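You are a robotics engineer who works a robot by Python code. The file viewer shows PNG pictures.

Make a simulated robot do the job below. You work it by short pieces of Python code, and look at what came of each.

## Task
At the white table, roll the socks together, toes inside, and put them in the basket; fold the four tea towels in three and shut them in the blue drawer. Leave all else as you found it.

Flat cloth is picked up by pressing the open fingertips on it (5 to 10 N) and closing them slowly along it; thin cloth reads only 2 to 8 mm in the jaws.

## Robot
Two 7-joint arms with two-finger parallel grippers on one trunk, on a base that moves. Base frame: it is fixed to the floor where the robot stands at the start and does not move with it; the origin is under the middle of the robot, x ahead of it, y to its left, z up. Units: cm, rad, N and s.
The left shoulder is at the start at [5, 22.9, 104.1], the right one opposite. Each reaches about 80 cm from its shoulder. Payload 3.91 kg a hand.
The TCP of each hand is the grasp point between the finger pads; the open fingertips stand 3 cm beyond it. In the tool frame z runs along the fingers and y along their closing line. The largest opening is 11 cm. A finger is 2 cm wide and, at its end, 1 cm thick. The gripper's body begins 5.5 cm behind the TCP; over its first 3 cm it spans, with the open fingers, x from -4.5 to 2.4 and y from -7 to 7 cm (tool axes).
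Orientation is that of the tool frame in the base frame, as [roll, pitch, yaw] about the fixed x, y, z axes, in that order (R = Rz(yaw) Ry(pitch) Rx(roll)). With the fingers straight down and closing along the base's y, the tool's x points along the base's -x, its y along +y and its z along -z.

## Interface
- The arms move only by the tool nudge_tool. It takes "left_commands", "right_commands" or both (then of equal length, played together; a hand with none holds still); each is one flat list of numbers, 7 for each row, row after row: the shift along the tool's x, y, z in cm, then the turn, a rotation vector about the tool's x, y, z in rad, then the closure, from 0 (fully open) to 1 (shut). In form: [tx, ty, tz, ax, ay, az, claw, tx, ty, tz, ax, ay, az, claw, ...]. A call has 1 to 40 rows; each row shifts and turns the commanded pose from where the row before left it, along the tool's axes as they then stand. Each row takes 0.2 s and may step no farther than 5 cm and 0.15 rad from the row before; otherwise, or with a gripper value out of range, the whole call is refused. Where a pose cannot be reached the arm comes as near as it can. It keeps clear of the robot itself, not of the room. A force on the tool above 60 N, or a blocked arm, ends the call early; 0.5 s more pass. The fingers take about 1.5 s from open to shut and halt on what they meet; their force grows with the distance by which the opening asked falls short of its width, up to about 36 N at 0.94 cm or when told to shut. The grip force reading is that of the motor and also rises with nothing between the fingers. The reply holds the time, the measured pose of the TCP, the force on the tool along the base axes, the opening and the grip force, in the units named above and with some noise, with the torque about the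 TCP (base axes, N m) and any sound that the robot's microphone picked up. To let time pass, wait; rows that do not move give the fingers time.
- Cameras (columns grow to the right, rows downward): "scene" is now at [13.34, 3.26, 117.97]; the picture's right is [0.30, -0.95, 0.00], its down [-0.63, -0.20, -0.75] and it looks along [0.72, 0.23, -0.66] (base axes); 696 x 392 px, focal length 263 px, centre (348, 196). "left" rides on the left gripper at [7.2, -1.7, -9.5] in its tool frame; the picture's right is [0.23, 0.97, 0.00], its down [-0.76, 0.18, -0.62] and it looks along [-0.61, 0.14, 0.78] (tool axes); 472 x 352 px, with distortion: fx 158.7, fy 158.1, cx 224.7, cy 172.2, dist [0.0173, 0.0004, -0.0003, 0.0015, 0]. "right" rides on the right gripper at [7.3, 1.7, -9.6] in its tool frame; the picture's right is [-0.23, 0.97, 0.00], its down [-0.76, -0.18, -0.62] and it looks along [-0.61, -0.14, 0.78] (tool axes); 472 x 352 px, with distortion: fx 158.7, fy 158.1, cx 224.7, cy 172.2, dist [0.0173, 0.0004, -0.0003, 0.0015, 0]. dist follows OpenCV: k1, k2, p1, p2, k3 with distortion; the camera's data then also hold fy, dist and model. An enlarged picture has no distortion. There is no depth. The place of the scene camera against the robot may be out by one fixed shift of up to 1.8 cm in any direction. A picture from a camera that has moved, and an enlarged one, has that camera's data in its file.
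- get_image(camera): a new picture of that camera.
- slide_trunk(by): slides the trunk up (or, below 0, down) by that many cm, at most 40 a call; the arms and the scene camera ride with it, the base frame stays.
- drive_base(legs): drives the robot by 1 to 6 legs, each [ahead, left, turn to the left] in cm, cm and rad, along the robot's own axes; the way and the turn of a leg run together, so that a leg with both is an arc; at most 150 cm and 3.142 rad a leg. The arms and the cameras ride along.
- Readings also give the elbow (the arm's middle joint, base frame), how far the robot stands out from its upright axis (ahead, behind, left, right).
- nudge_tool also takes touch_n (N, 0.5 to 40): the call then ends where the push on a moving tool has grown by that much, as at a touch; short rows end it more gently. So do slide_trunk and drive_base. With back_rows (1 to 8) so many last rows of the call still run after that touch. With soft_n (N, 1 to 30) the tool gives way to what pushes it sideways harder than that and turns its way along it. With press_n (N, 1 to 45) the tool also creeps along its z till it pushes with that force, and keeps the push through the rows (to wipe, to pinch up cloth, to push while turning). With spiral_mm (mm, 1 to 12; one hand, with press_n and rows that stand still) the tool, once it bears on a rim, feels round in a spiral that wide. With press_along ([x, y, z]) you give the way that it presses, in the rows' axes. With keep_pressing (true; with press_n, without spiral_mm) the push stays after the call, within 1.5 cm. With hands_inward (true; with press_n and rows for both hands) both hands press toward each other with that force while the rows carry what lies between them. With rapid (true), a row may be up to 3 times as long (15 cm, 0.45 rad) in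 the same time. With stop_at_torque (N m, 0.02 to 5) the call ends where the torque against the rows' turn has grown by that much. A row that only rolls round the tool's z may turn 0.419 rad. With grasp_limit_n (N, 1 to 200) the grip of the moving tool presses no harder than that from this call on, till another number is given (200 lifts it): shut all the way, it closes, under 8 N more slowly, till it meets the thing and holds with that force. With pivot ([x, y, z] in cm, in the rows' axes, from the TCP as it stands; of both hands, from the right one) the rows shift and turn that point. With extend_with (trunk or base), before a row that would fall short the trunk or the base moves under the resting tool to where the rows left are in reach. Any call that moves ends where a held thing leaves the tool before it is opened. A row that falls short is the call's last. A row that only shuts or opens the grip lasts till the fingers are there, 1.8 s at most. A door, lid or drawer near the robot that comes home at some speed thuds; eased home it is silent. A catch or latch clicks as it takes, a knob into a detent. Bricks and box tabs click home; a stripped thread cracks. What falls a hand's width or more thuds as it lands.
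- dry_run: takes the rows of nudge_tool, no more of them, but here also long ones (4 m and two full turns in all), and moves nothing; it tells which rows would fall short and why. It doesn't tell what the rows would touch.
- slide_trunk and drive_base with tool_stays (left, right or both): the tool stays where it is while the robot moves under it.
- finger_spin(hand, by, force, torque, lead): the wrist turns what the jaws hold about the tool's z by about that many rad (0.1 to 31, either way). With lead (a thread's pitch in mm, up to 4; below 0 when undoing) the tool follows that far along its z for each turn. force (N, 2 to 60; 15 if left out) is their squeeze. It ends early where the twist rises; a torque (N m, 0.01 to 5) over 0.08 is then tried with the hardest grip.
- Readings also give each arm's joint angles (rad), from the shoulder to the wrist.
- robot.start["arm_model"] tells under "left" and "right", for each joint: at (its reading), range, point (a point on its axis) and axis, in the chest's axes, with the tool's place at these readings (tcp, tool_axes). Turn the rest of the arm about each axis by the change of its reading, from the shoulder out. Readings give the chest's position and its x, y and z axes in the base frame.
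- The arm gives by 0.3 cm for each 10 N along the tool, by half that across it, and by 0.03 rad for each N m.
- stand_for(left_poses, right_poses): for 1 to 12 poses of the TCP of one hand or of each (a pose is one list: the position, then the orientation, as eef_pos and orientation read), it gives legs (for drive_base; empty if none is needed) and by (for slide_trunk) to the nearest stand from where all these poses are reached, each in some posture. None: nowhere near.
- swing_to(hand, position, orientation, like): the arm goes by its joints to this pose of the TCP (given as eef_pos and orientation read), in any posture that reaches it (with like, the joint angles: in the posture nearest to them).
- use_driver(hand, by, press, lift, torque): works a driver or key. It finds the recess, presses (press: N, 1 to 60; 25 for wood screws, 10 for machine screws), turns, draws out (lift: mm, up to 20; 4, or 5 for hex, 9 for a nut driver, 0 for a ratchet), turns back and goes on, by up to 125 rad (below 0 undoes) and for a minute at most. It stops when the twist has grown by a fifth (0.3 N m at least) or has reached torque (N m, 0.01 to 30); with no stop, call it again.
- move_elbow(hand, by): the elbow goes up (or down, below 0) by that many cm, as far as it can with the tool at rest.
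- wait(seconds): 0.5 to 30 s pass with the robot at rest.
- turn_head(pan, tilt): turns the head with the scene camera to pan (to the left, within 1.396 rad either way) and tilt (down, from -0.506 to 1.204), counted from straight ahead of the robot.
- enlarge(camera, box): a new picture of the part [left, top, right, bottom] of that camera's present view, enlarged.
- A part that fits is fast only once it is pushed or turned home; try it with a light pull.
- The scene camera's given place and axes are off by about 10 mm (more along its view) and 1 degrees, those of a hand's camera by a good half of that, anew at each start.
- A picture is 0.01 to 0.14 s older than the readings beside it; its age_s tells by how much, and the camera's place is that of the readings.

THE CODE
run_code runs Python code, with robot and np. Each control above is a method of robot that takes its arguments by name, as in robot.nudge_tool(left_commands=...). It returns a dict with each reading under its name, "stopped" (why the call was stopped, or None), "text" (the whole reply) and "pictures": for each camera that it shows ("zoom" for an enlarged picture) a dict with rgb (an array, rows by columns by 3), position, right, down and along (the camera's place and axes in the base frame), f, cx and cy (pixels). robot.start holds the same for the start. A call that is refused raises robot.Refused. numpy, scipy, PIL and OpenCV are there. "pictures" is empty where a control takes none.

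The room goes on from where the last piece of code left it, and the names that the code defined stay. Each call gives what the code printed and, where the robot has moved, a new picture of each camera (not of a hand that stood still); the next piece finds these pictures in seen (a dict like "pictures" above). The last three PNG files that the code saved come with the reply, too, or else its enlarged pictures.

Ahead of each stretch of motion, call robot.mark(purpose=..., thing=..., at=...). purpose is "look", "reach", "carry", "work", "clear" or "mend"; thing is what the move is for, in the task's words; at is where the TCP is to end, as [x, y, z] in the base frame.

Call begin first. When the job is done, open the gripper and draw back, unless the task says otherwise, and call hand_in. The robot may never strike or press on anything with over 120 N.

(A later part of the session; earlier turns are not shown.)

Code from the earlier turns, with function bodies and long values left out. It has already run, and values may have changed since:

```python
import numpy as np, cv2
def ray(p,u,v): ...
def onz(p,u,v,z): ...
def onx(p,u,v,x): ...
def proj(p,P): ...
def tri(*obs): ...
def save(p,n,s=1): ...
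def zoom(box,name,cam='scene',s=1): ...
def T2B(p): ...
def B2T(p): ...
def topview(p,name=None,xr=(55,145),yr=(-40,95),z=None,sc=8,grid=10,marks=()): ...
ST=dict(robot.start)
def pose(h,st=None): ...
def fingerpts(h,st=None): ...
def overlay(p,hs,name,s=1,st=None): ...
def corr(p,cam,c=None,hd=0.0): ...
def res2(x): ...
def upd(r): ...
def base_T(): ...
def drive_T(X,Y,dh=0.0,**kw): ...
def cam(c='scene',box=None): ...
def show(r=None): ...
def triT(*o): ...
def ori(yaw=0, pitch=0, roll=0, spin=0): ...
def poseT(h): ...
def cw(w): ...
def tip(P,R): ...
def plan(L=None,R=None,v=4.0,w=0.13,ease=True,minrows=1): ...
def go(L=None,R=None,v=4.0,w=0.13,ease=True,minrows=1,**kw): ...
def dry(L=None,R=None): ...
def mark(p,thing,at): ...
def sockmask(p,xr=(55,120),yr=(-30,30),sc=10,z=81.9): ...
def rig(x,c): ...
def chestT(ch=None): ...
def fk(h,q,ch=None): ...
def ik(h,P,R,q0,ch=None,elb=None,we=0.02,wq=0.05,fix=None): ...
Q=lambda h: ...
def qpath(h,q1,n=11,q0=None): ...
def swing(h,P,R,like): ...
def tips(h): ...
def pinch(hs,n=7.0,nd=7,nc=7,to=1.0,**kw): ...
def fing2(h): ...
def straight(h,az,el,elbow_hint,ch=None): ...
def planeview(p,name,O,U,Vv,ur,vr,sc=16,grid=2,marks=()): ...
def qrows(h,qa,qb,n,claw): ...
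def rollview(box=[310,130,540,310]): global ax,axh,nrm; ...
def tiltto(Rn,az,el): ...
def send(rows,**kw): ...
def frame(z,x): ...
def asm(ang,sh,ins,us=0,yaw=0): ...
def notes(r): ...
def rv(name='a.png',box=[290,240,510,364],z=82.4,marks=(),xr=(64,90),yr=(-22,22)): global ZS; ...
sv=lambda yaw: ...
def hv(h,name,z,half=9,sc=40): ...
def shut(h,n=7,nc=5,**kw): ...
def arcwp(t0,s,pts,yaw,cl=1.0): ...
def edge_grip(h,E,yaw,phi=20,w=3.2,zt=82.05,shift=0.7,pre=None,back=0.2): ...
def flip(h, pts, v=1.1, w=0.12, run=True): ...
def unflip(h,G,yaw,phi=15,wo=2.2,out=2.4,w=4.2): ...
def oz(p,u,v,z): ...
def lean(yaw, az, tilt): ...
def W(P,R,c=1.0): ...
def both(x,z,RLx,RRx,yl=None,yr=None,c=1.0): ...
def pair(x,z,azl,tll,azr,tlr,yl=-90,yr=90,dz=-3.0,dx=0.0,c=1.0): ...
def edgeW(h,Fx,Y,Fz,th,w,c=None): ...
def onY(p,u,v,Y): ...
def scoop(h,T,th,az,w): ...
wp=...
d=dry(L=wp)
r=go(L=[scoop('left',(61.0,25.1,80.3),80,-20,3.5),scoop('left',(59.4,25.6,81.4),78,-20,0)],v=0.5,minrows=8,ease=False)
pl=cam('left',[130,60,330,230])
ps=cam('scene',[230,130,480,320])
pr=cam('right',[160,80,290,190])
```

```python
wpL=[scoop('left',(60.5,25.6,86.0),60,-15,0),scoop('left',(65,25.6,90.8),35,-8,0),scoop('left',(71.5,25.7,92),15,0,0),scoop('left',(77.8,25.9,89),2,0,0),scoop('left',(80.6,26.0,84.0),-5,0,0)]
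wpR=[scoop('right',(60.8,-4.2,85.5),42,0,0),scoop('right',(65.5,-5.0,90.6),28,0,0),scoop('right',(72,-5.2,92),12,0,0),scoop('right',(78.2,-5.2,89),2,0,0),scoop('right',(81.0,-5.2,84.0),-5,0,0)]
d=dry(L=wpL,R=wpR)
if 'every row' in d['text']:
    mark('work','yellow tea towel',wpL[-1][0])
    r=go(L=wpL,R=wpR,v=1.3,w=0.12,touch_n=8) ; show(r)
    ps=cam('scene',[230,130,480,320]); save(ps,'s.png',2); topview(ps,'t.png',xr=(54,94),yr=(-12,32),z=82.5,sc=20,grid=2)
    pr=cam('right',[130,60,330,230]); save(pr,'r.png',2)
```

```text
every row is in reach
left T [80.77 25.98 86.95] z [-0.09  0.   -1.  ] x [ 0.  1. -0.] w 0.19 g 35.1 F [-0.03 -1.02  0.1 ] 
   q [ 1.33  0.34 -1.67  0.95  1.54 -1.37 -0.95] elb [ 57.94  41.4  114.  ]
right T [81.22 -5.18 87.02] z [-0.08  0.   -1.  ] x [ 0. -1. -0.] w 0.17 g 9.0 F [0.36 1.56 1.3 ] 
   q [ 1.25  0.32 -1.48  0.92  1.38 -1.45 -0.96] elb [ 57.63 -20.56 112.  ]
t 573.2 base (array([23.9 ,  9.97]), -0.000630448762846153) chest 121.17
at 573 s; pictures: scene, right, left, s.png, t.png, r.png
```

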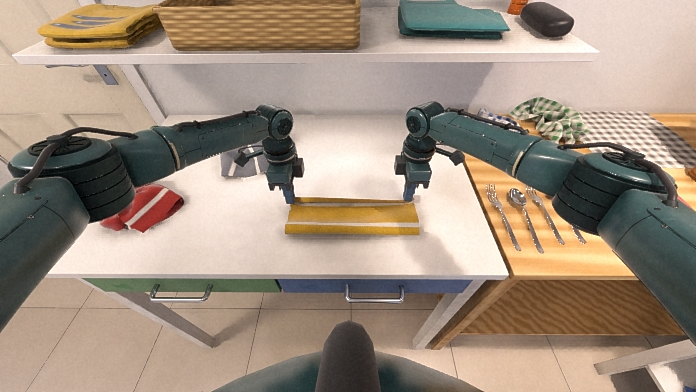

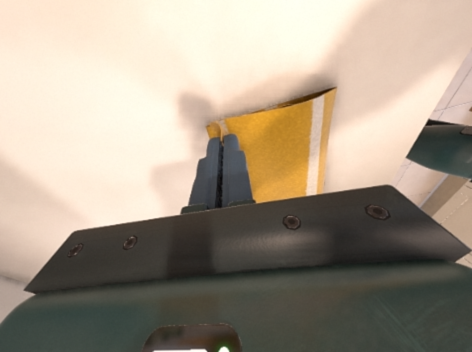

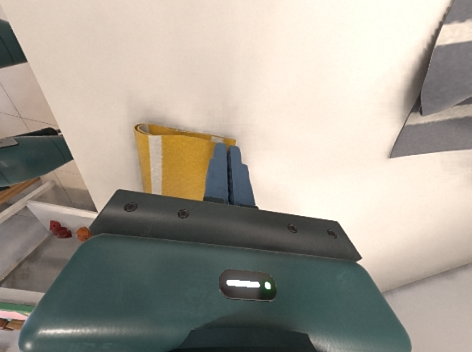

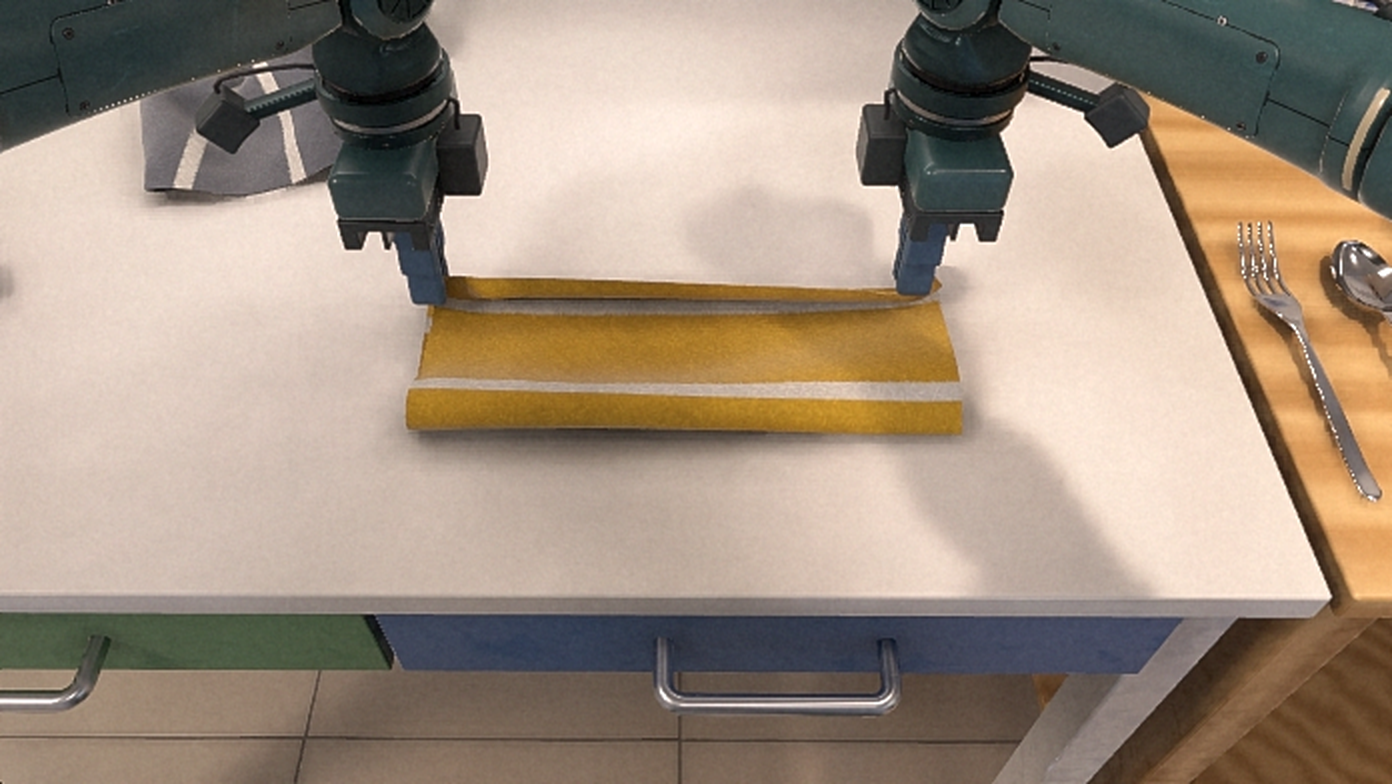

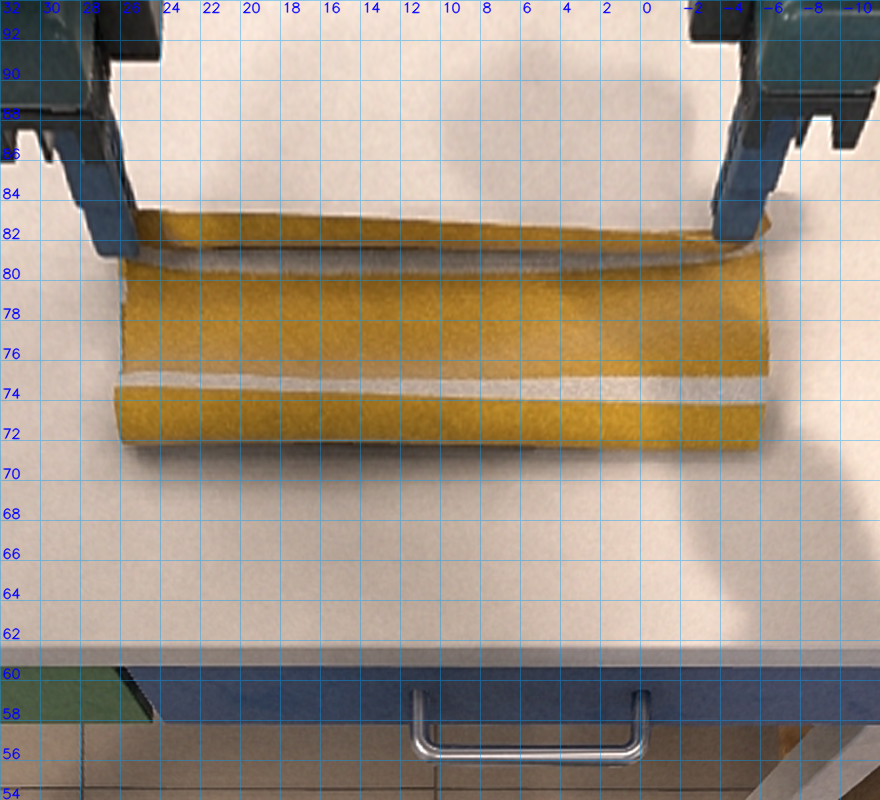

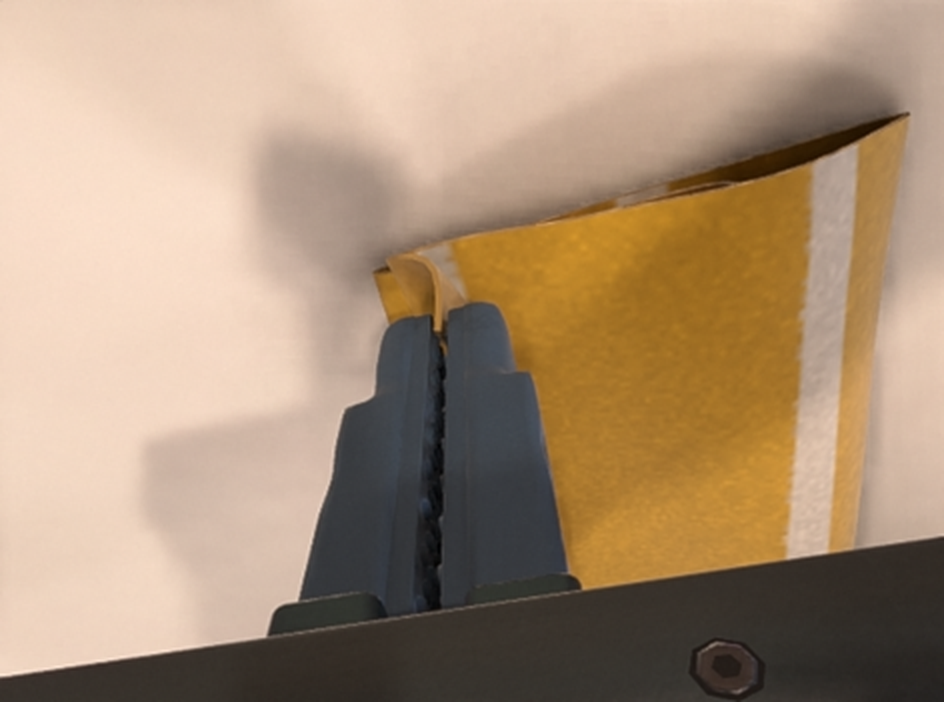

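```python
p=cam('scene'); save(p,'s.png',2)
pl=cam('left'); save(pl,'l.png',2)
pr=cam('right'); save(pr,'r.png',2)
print(tips('left'),tips('right'), base_T())
```

```text
[80.52 25.98 83.96] [80.97 -5.17 84.03] (array([23.9 ,  9.97]), -0.000630448762846153)
at 573 s; pictures: s.png, l.png, r.png
```

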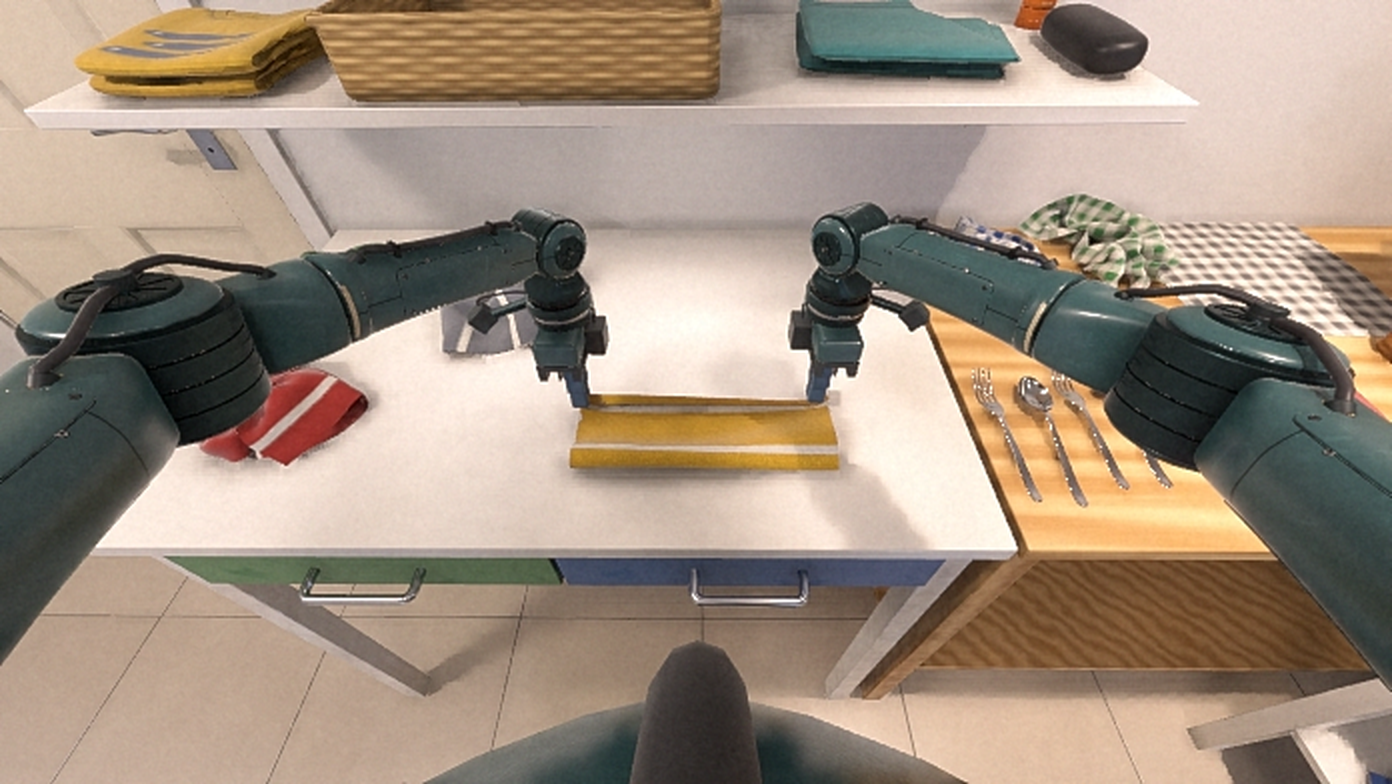

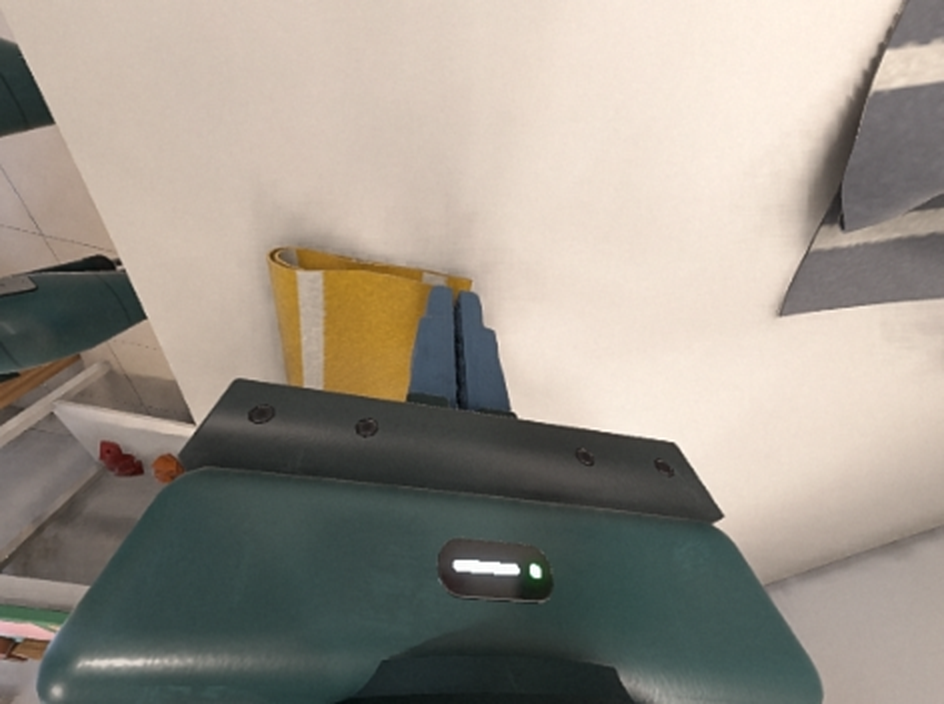

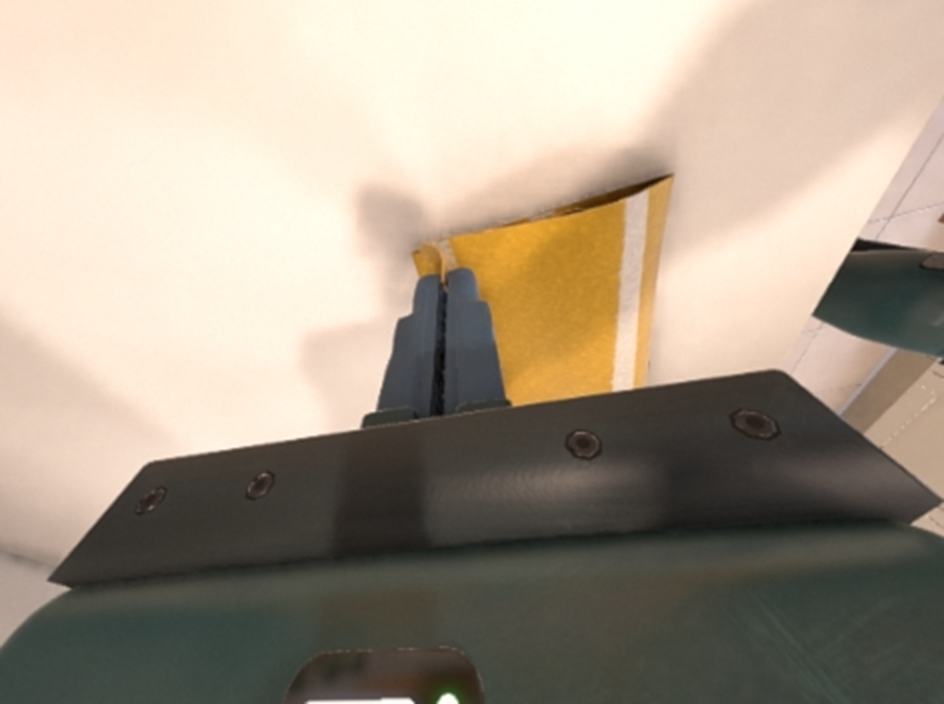

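```python
RL=poseT('left')[1];RR=poseT('right')[1]
mark('work','yellow tea towel',[78.8,26,86.4])
go(L=[W([78.6,25.9,83.4],RL)],R=[W([79.0,-5.1,83.5],RR)],v=1.0)
p=cam('scene',[270,170,440,260]); save(p,'s.png',1)
save(cam('left',[110,90,290,220]),'l.png',1);save(cam('right',[180,60,360,190]),'r.png',1)
print(tips('left'),tips('right'),ST['left_width'],ST['right_width'])
```

```text
[78.59 25.85 83.43] [79.07 -5.06 83.46] 0.19 0.17
at 575 s; pictures: scene, right, left, s.png, l.png, r.png
```

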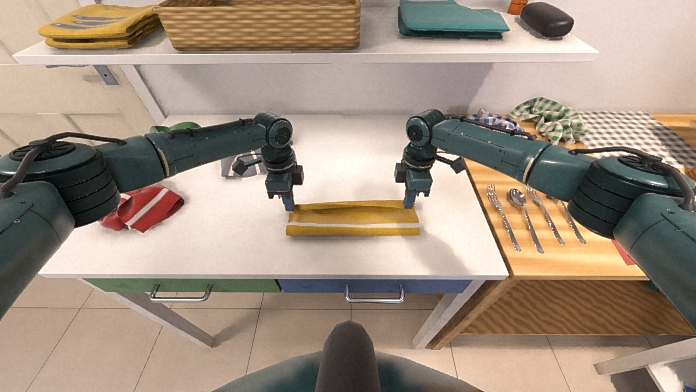

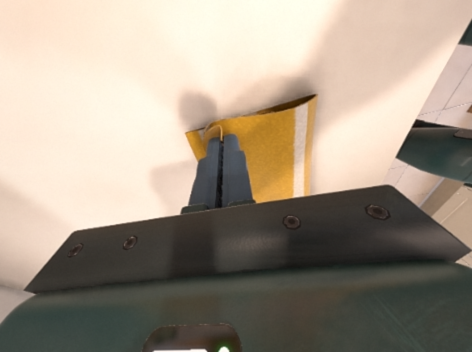

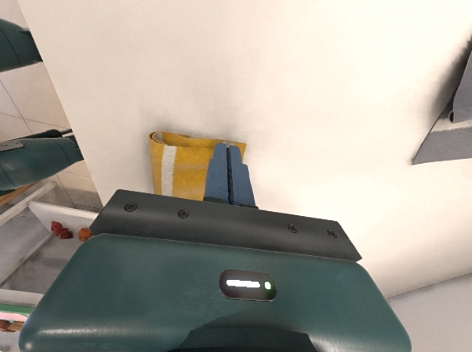

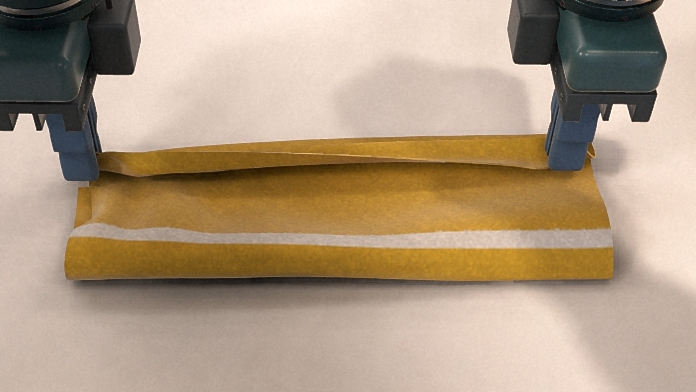

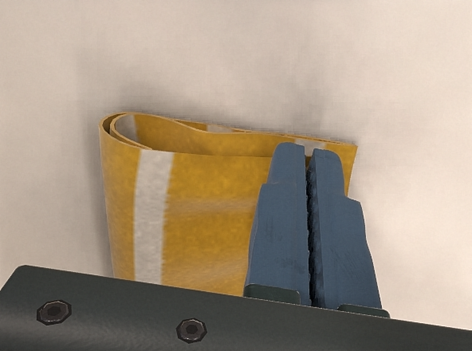

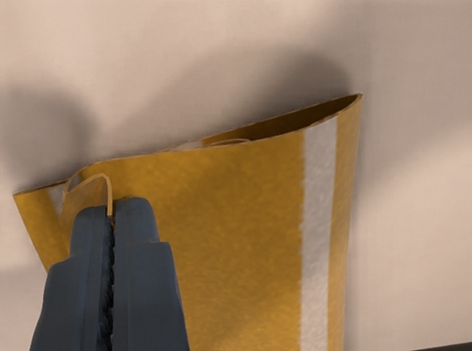

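```python
mark('work','yellow tea towel',[84.5,26,86.6])
go(L=[W([80.6,25.9,84.0],RL),W([82.3,25.9,83.8],RL,cw(3.4)),W([82.3,25.9,83.8],RL,cw(3.4))],R=[W([81.0,-5.1,84.0],RR),W([82.7,-5.1,83.8],RR,cw(3.4)),W([82.7,-5.1,83.8],RR,cw(3.4))],v=0.8)
p=cam('scene',[270,170,440,260]); save(p,'s.png',1)
save(cam('left',[110,90,290,220]),'l.png',1);save(cam('right',[180,60,360,190]),'r.png',1)
print(tips('left'),tips('right'),ST['left_width'],ST['right_width'])
```

```text
[82.29 25.92 83.75] [82.62 -5.08 83.87] 3.43 3.43
at 576 s; pictures: scene, right, left, s.png, l.png, r.png
```

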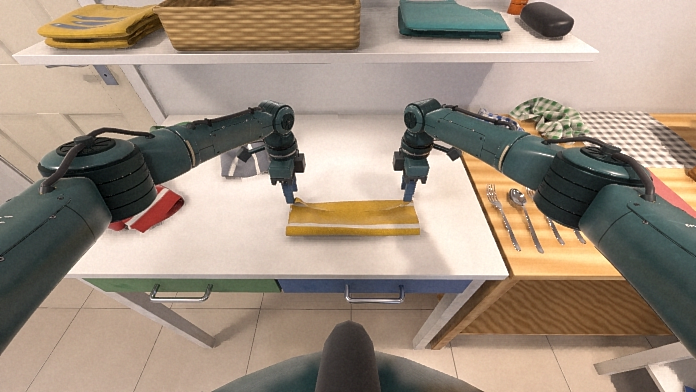

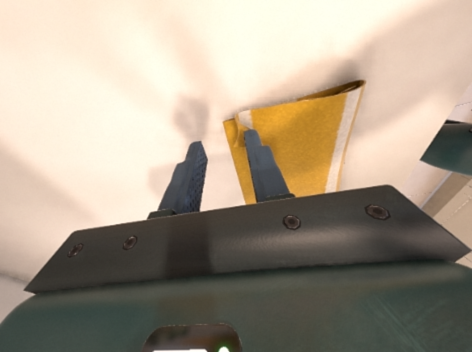

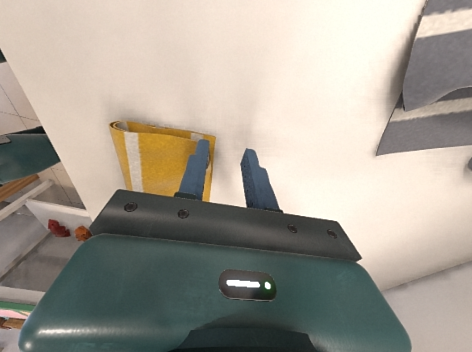

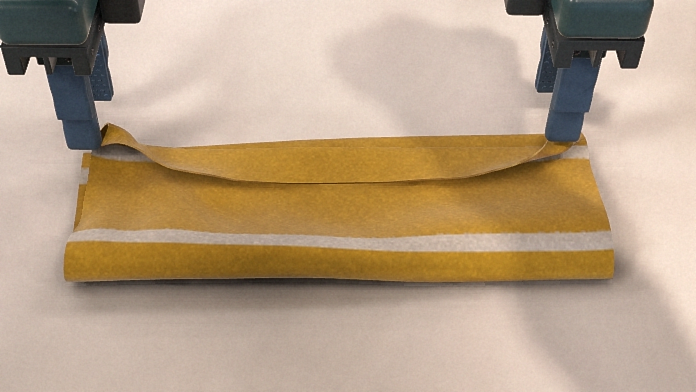

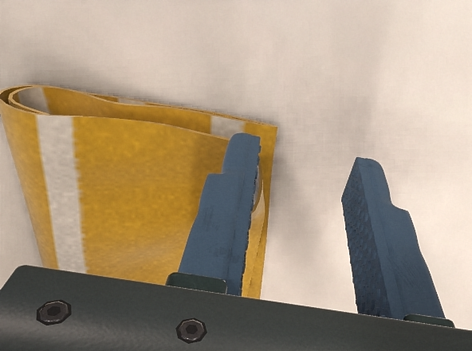

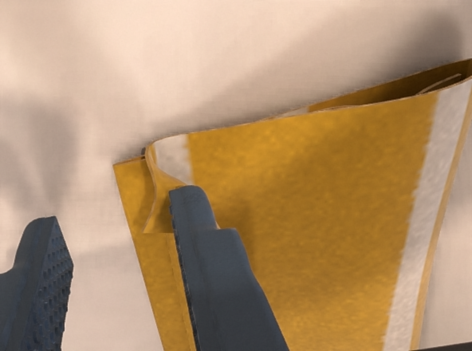

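```python
p=cam('scene',[270,170,440,260]); topview(p,'t.png',xr=(66,90),yr=(-10,30),z=83.0,sc=28,grid=2)
save(cam('right',[200,80,300,160]),'r.png',1)
save(cam('left',[150,100,250,180]),'l.png',1)
RLs=lean(-90,-90,8);RRs=lean(90,90,8)
Lw=[W([79.5,25.5,86.3],RL,cw(3.4)),W([76,17,85.5],RLs,1.0),W([75.8,17,83.25],RLs,1.0),W([83.5,17,83.25],RLs,1.0),W([84.5,17.5,86],RLs,1.0)]
Rw=[W([79.7,-4.7,86.3],RR,cw(3.4)),W([75.8,3.7,85.5],RRs,1.0),W([75.6,3.7,83.3],RRs,1.0),W([83.5,3.7,83.3],RRs,1.0),W([84.5,3.2,86],RRs,1.0)]
dry(L=Lw,R=Rw)
```

```text
every row is in reach
at 576 s; pictures: scene, t.png, r.png, l.png
```

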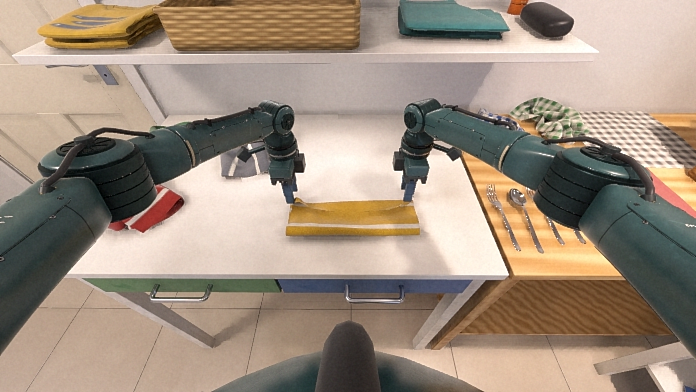

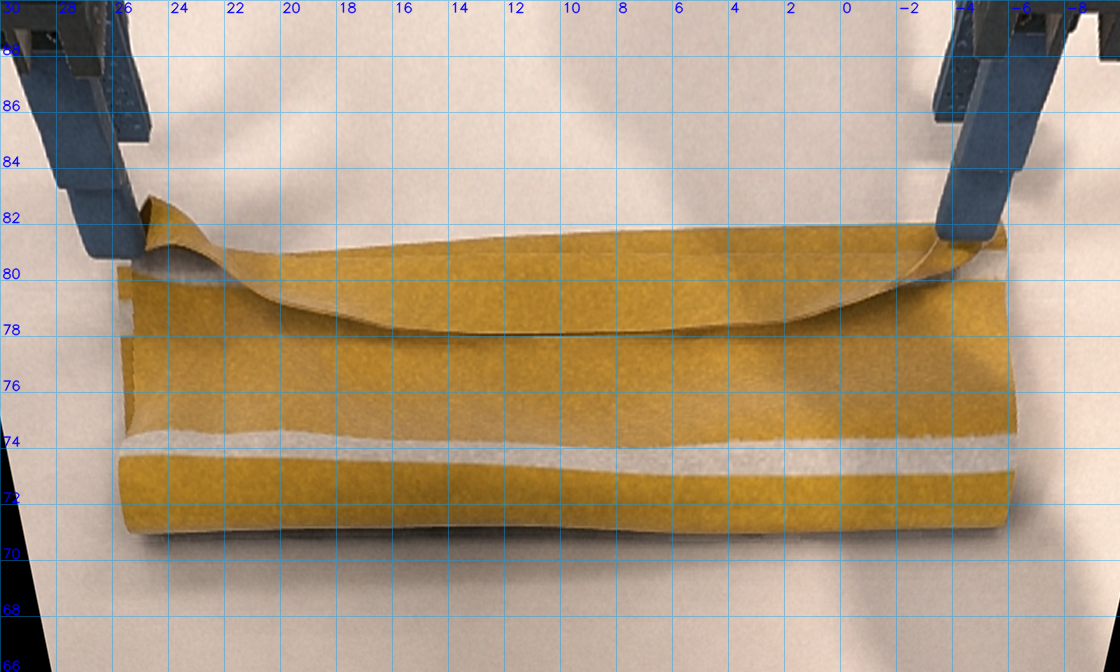

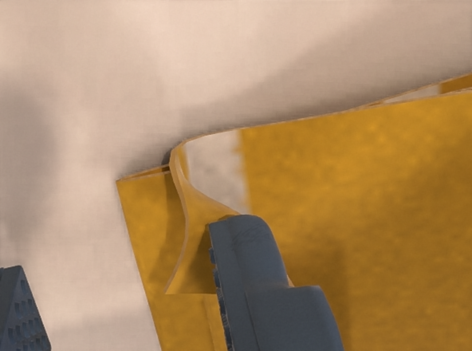

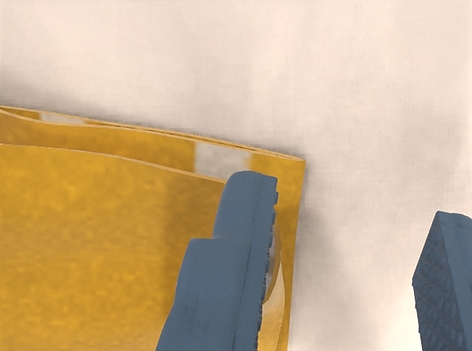

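```python
Lw=[W([80.5,25.7,86.8],RL,cw(3.4)),W([76,17,85.5],RLs,1.0),W([75.6,16.3,83.3],RLs,1.0),W([83.5,16.3,83.2],RLs,1.0),W([84.0,17.5,87],RLs,1.0)]
Rw=[W([80.8,-4.9,86.8],RR,cw(3.4)),W([75.8,2.2,85.5],RRs,1.0),W([75.3,2.7,83.25],RRs,1.0),W([83.5,2.7,83.15],RRs,1.0),W([84.0,1.5,87],RRs,1.0)]
r=dry(L=Lw,R=Rw)
if 'every row' in r['text']:
    mark('mend','yellow tea towel',[84,17.5,90])
    go(L=Lw[:3],R=Rw[:3],v=2.0)
    go(L=Lw[3:],R=Rw[3:],v=1.0)
p=cam('scene',[270,170,440,260]); save(p,'s.png',1)
topview(p,'t.png',xr=(66,90),yr=(-10,30),z=82.5,sc=28,grid=2)
```

```text
every row is in reach
at 582 s; pictures: scene, right, left, s.png, t.png
```

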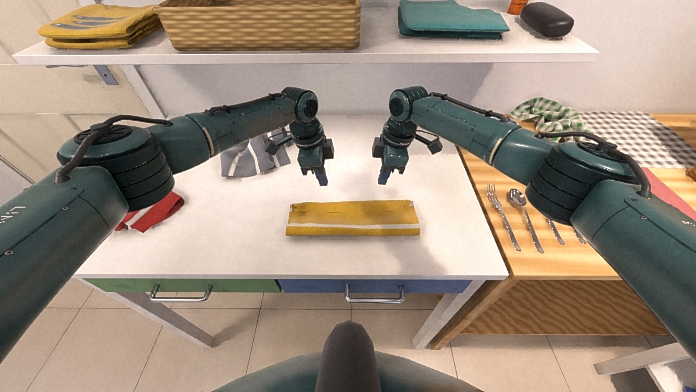

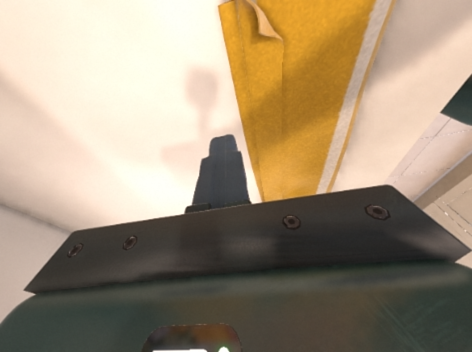

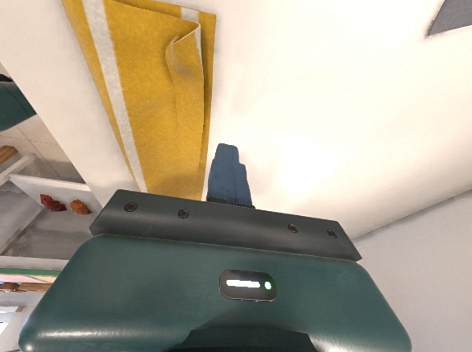

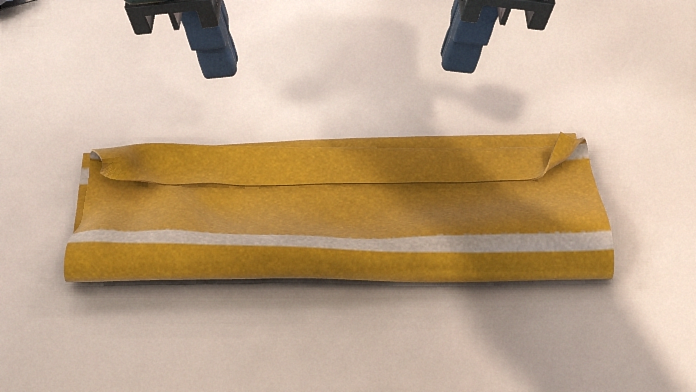

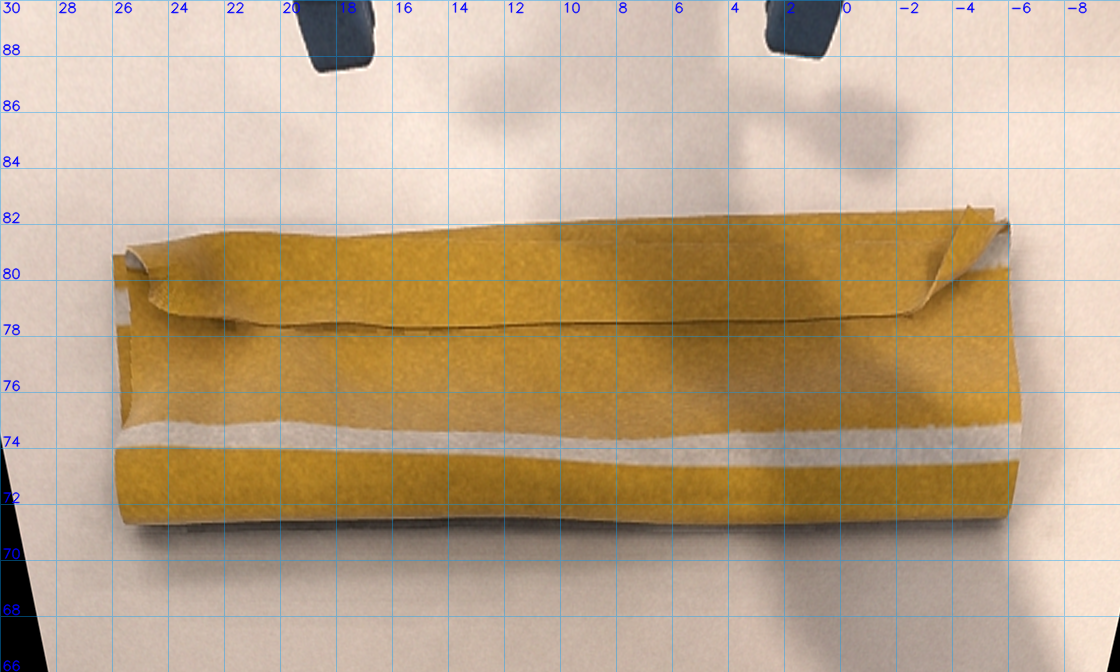

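```python
pl=cam('left',[120,0,240,90]);save(pl,'l.png',2);pr=cam('right',[200,0,320,90]);save(pr,'r.png',2)
psl=cam('scene',[280,190,320,220]);psr=cam('scene',[390,190,430,220])
save(np.hstack([psl['rgb'],psr['rgb']]),'s.png',1);print(psl['rgb'].shape,pl['rgb'].shape)
```

```text
(392, 696, 3) (351, 472, 3)
at 582 s; pictures: l.png, r.png, s.png
```

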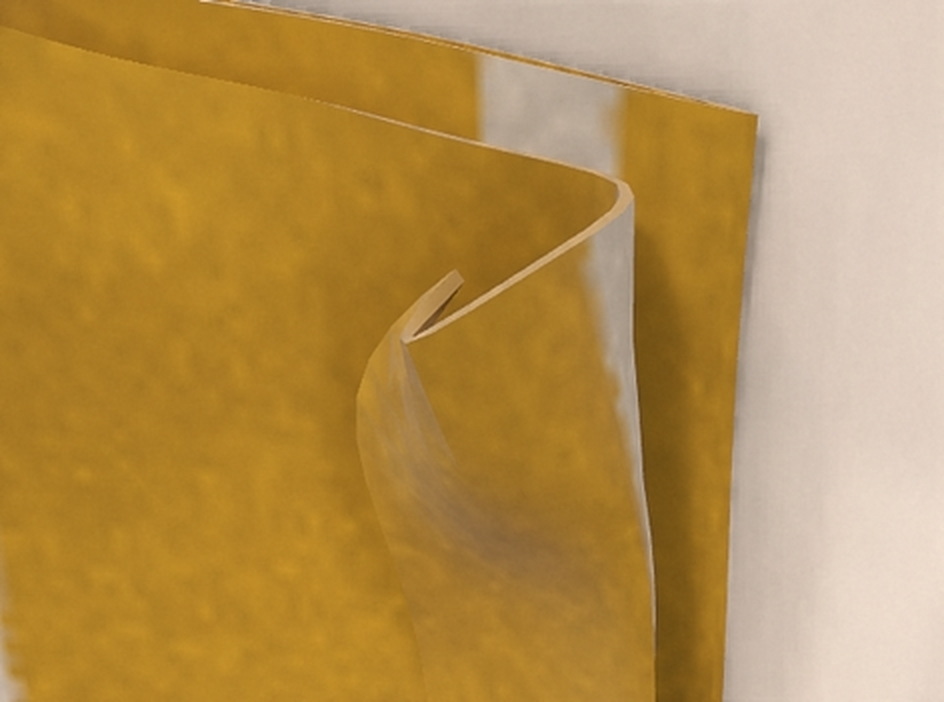

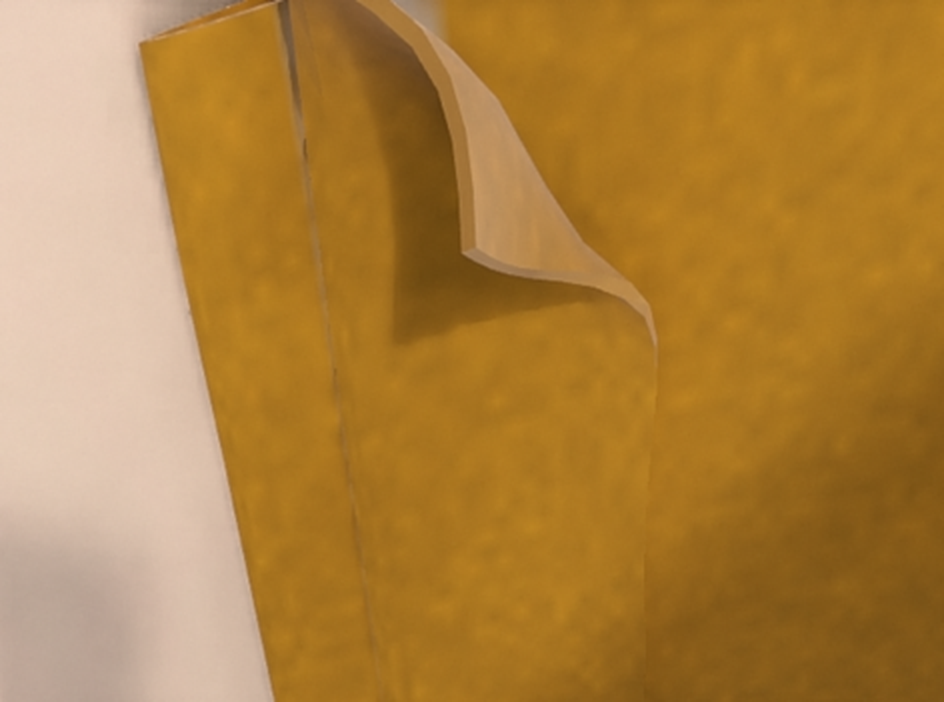

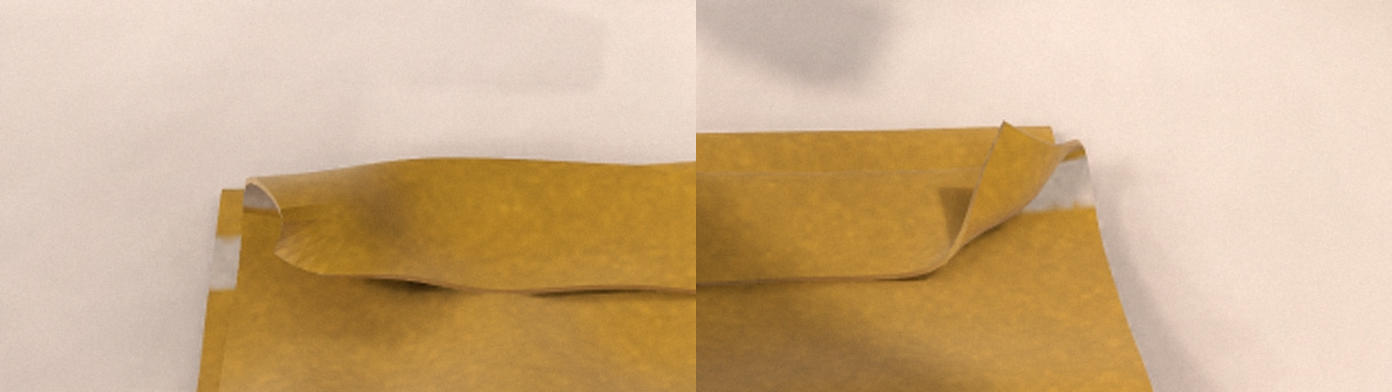

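```python
print(triT((pr,233,125),(psr,307,122)))
print('kink',triT((pl,202,170),(psl,281,215)))
print('kink alt',triT((pl,202,170),(psl,278,253)))
print('tip',triT((pl,229,136),(psl,278,253)))
print('hinge',triT((pl,314,95),(psl,247,180)))
print('farfold L',triT((pl,379,57),(psl,222,190)),'R',triT((pr,70,21),(psr,1050-696,127)))
print('edge R2',triT((pr,325,160),(psr,940-696,268)))
```

```text
(array([80.39, -4.45, 84.82]), array([0.61, 0.61]))
kink (array([78.43, 24.24, 84.63]), array([0.14, 0.14]))
kink alt (array([78.19, 24.23, 83.88]), array([0.02, 0.02]))
tip (array([78.62, 24.57, 83.23]), array([0.17, 0.17]))
hinge (array([80.21, 25.46, 83.48]), array([0.26, 0.26]))
farfold L (array([81.17, 26.23, 82.07]), array([0.15, 0.15])) R (array([82.59, -6.15, 82.17]), array([0.61, 0.61]))
edge R2 (array([78.39, -3.26, 82.81]), array([0.6, 0.6]))
at 582 s; pictures: none, as the robot has not moved
```

```python
RL=lean(-90,0,0);RR=lean(90,0,0)
Lw=[W([80.2,23.5,87.6],RL,cw(4.6)),W([79.4,24.6,86],RL,cw(4.6)),W([79.4,24.6,83.8],RL,cw(4.6))]
Rw=[W([80.8,-4.2,88],RR,cw(3.8)),W([80.1,-4.9,86.6],RR,cw(3.8)),W([80.1,-4.9,84.4],RR,cw(3.8))]
r=dry(L=Lw,R=Rw)
if 'every row' in r['text']:
    mark('mend','yellow tea towel',[79.4,24.6,86.8])
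    go(L=Lw,R=Rw,v=1.8)
save(cam('left',[170,100,290,190]),'l.png',1.5);save(cam('right',[160,90,280,180]),'r.png',1.5)
psl=cam('scene',[275,185,320,220]);psr=cam('scene',[385,185,430,220])
save(np.hstack([psl['rgb'],psr['rgb']]),'s.png',1)
```

```text
every row is in reach
at 584 s; pictures: scene, right, left, l.png, r.png, s.png
```

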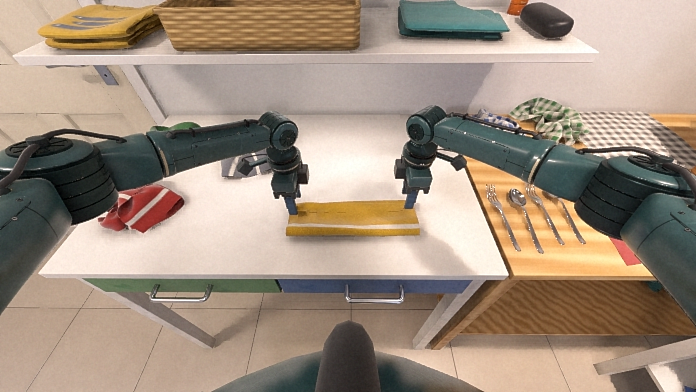

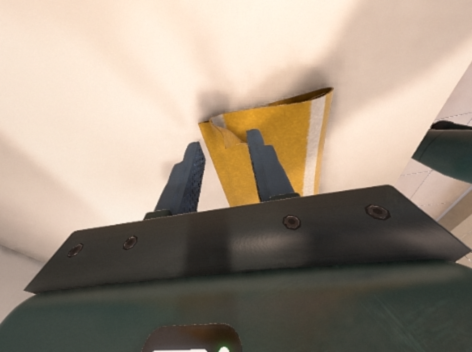

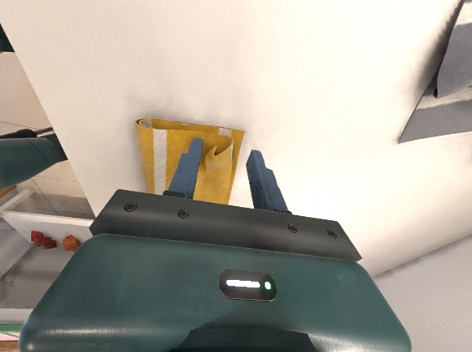

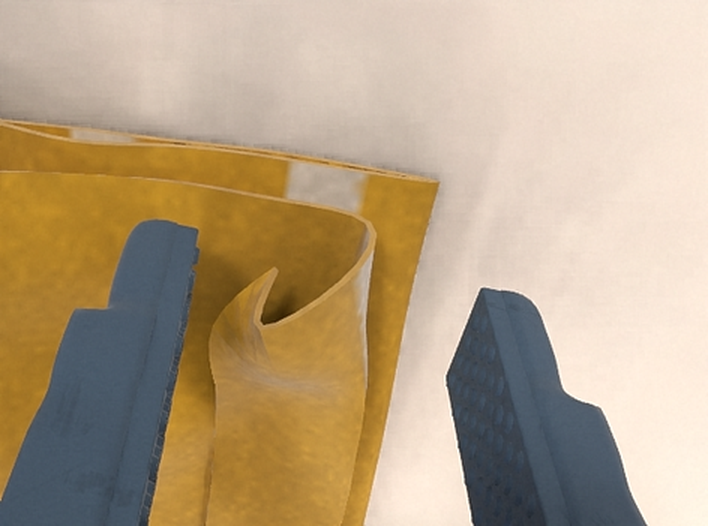

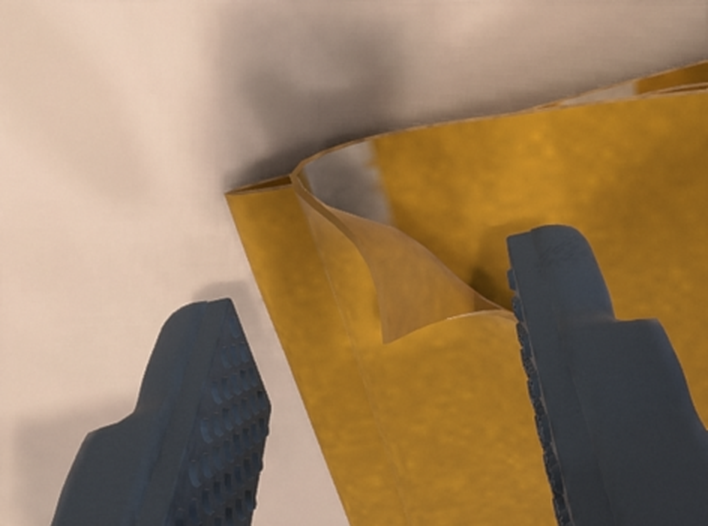

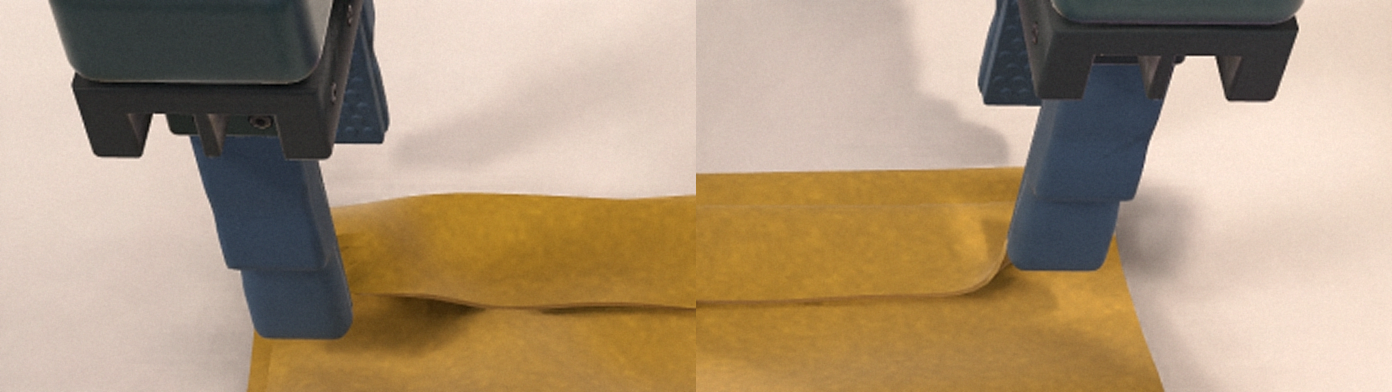

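```python
pl2=cam('left',[170,100,290,190]);pr2=cam('right',[160,90,280,180])
print('kink',triT((pl,202,170),(pl2,263/1.5,324/1.5)))
print('tip',triT((pl,229,136),(pl2,276/1.5,269/1.5)))
print('hinge',triT((pl,314,95),(pl2,372/1.5,228/1.5)))
print('far',triT((pl,379,57),(pl2,438/1.5,182/1.5)))
print('Rtip',triT((pr,233,125),(pr2,386/1.5,342/1.5)))
print('Rfar',triT((pr,70,21),(pr2,227/1.5,193/1.5)))
print(tips('left'),tips('right'))
```

```text
kink (array([78.37, 24.35, 84.39]), array([0.05, 0.05]))
tip (array([78.52, 24.7 , 83.06]), array([0., 0.]))
hinge (array([80.02, 25.62, 82.63]), array([0., 0.]))
far (array([81.08, 26.35, 81.8 ]), array([0.02, 0.02]))
Rtip (array([80.12, -4.99, 84.74]), array([0.04, 0.04]))
Rfar (array([82.33, -6.69, 82.01]), array([0.07, 0.07]))
[79.41 24.63 83.9 ] [80.12 -4.91 84.46]
at 584 s; pictures: 771_zoom.png, 772_zoom.png
```

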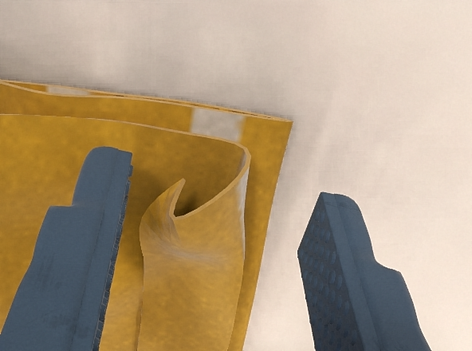

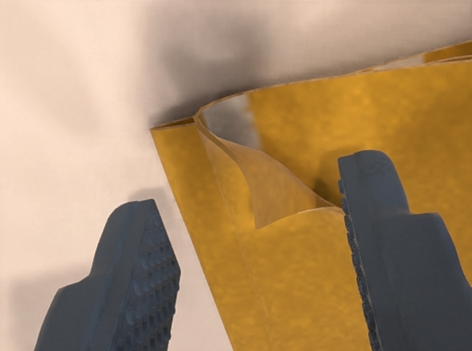

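```python
mark('mend','yellow tea towel',[79,24.6,87])
go(L=[W([79.0,24.6,84.0],RL,1.0)],R=[W([80.1,-4.9,84.3],RR,1.0)],minrows=5)
go(L=[W([79.0,24.7,84.1],RL,1.0)],R=[W([80.1,-4.9,84.4],RR,1.0)],minrows=2)
print(ST['left_width'],ST['right_width'])
if min(ST['left_width'],ST['right_width'])>0.1:
    Lw=[W([78.8,25.4,88],RL),W([74.5,25.5,92.5],RL),W([69,25.5,94.0],RL),W([63.5,25.5,93.0],RL)]
    Rw=[W([79.6,-5.6,88],RR),W([75.3,-5.7,92.5],RR),W([69.8,-5.7,94.0],RR),W([64.3,-5.7,93.0],RR)]
    r=dry(L=Lw,R=Rw)
    if 'every row' in r['text']:
        mark('mend','yellow tea towel',[63.5,25.5,96]); go(L=Lw,R=Rw,v=1.8)
print(ST['left_width'],ST['right_width'])
save(cam('left'),'l.png',1.5);save(cam('right'),'r.png',1.5)
p=cam('scene',[240,150,470,290]); save(p,'s.png',1.5)
```

```text
0.19 0.1
0.19 0.1
at 587 s; pictures: scene, right, left, l.png, r.png, s.png
```

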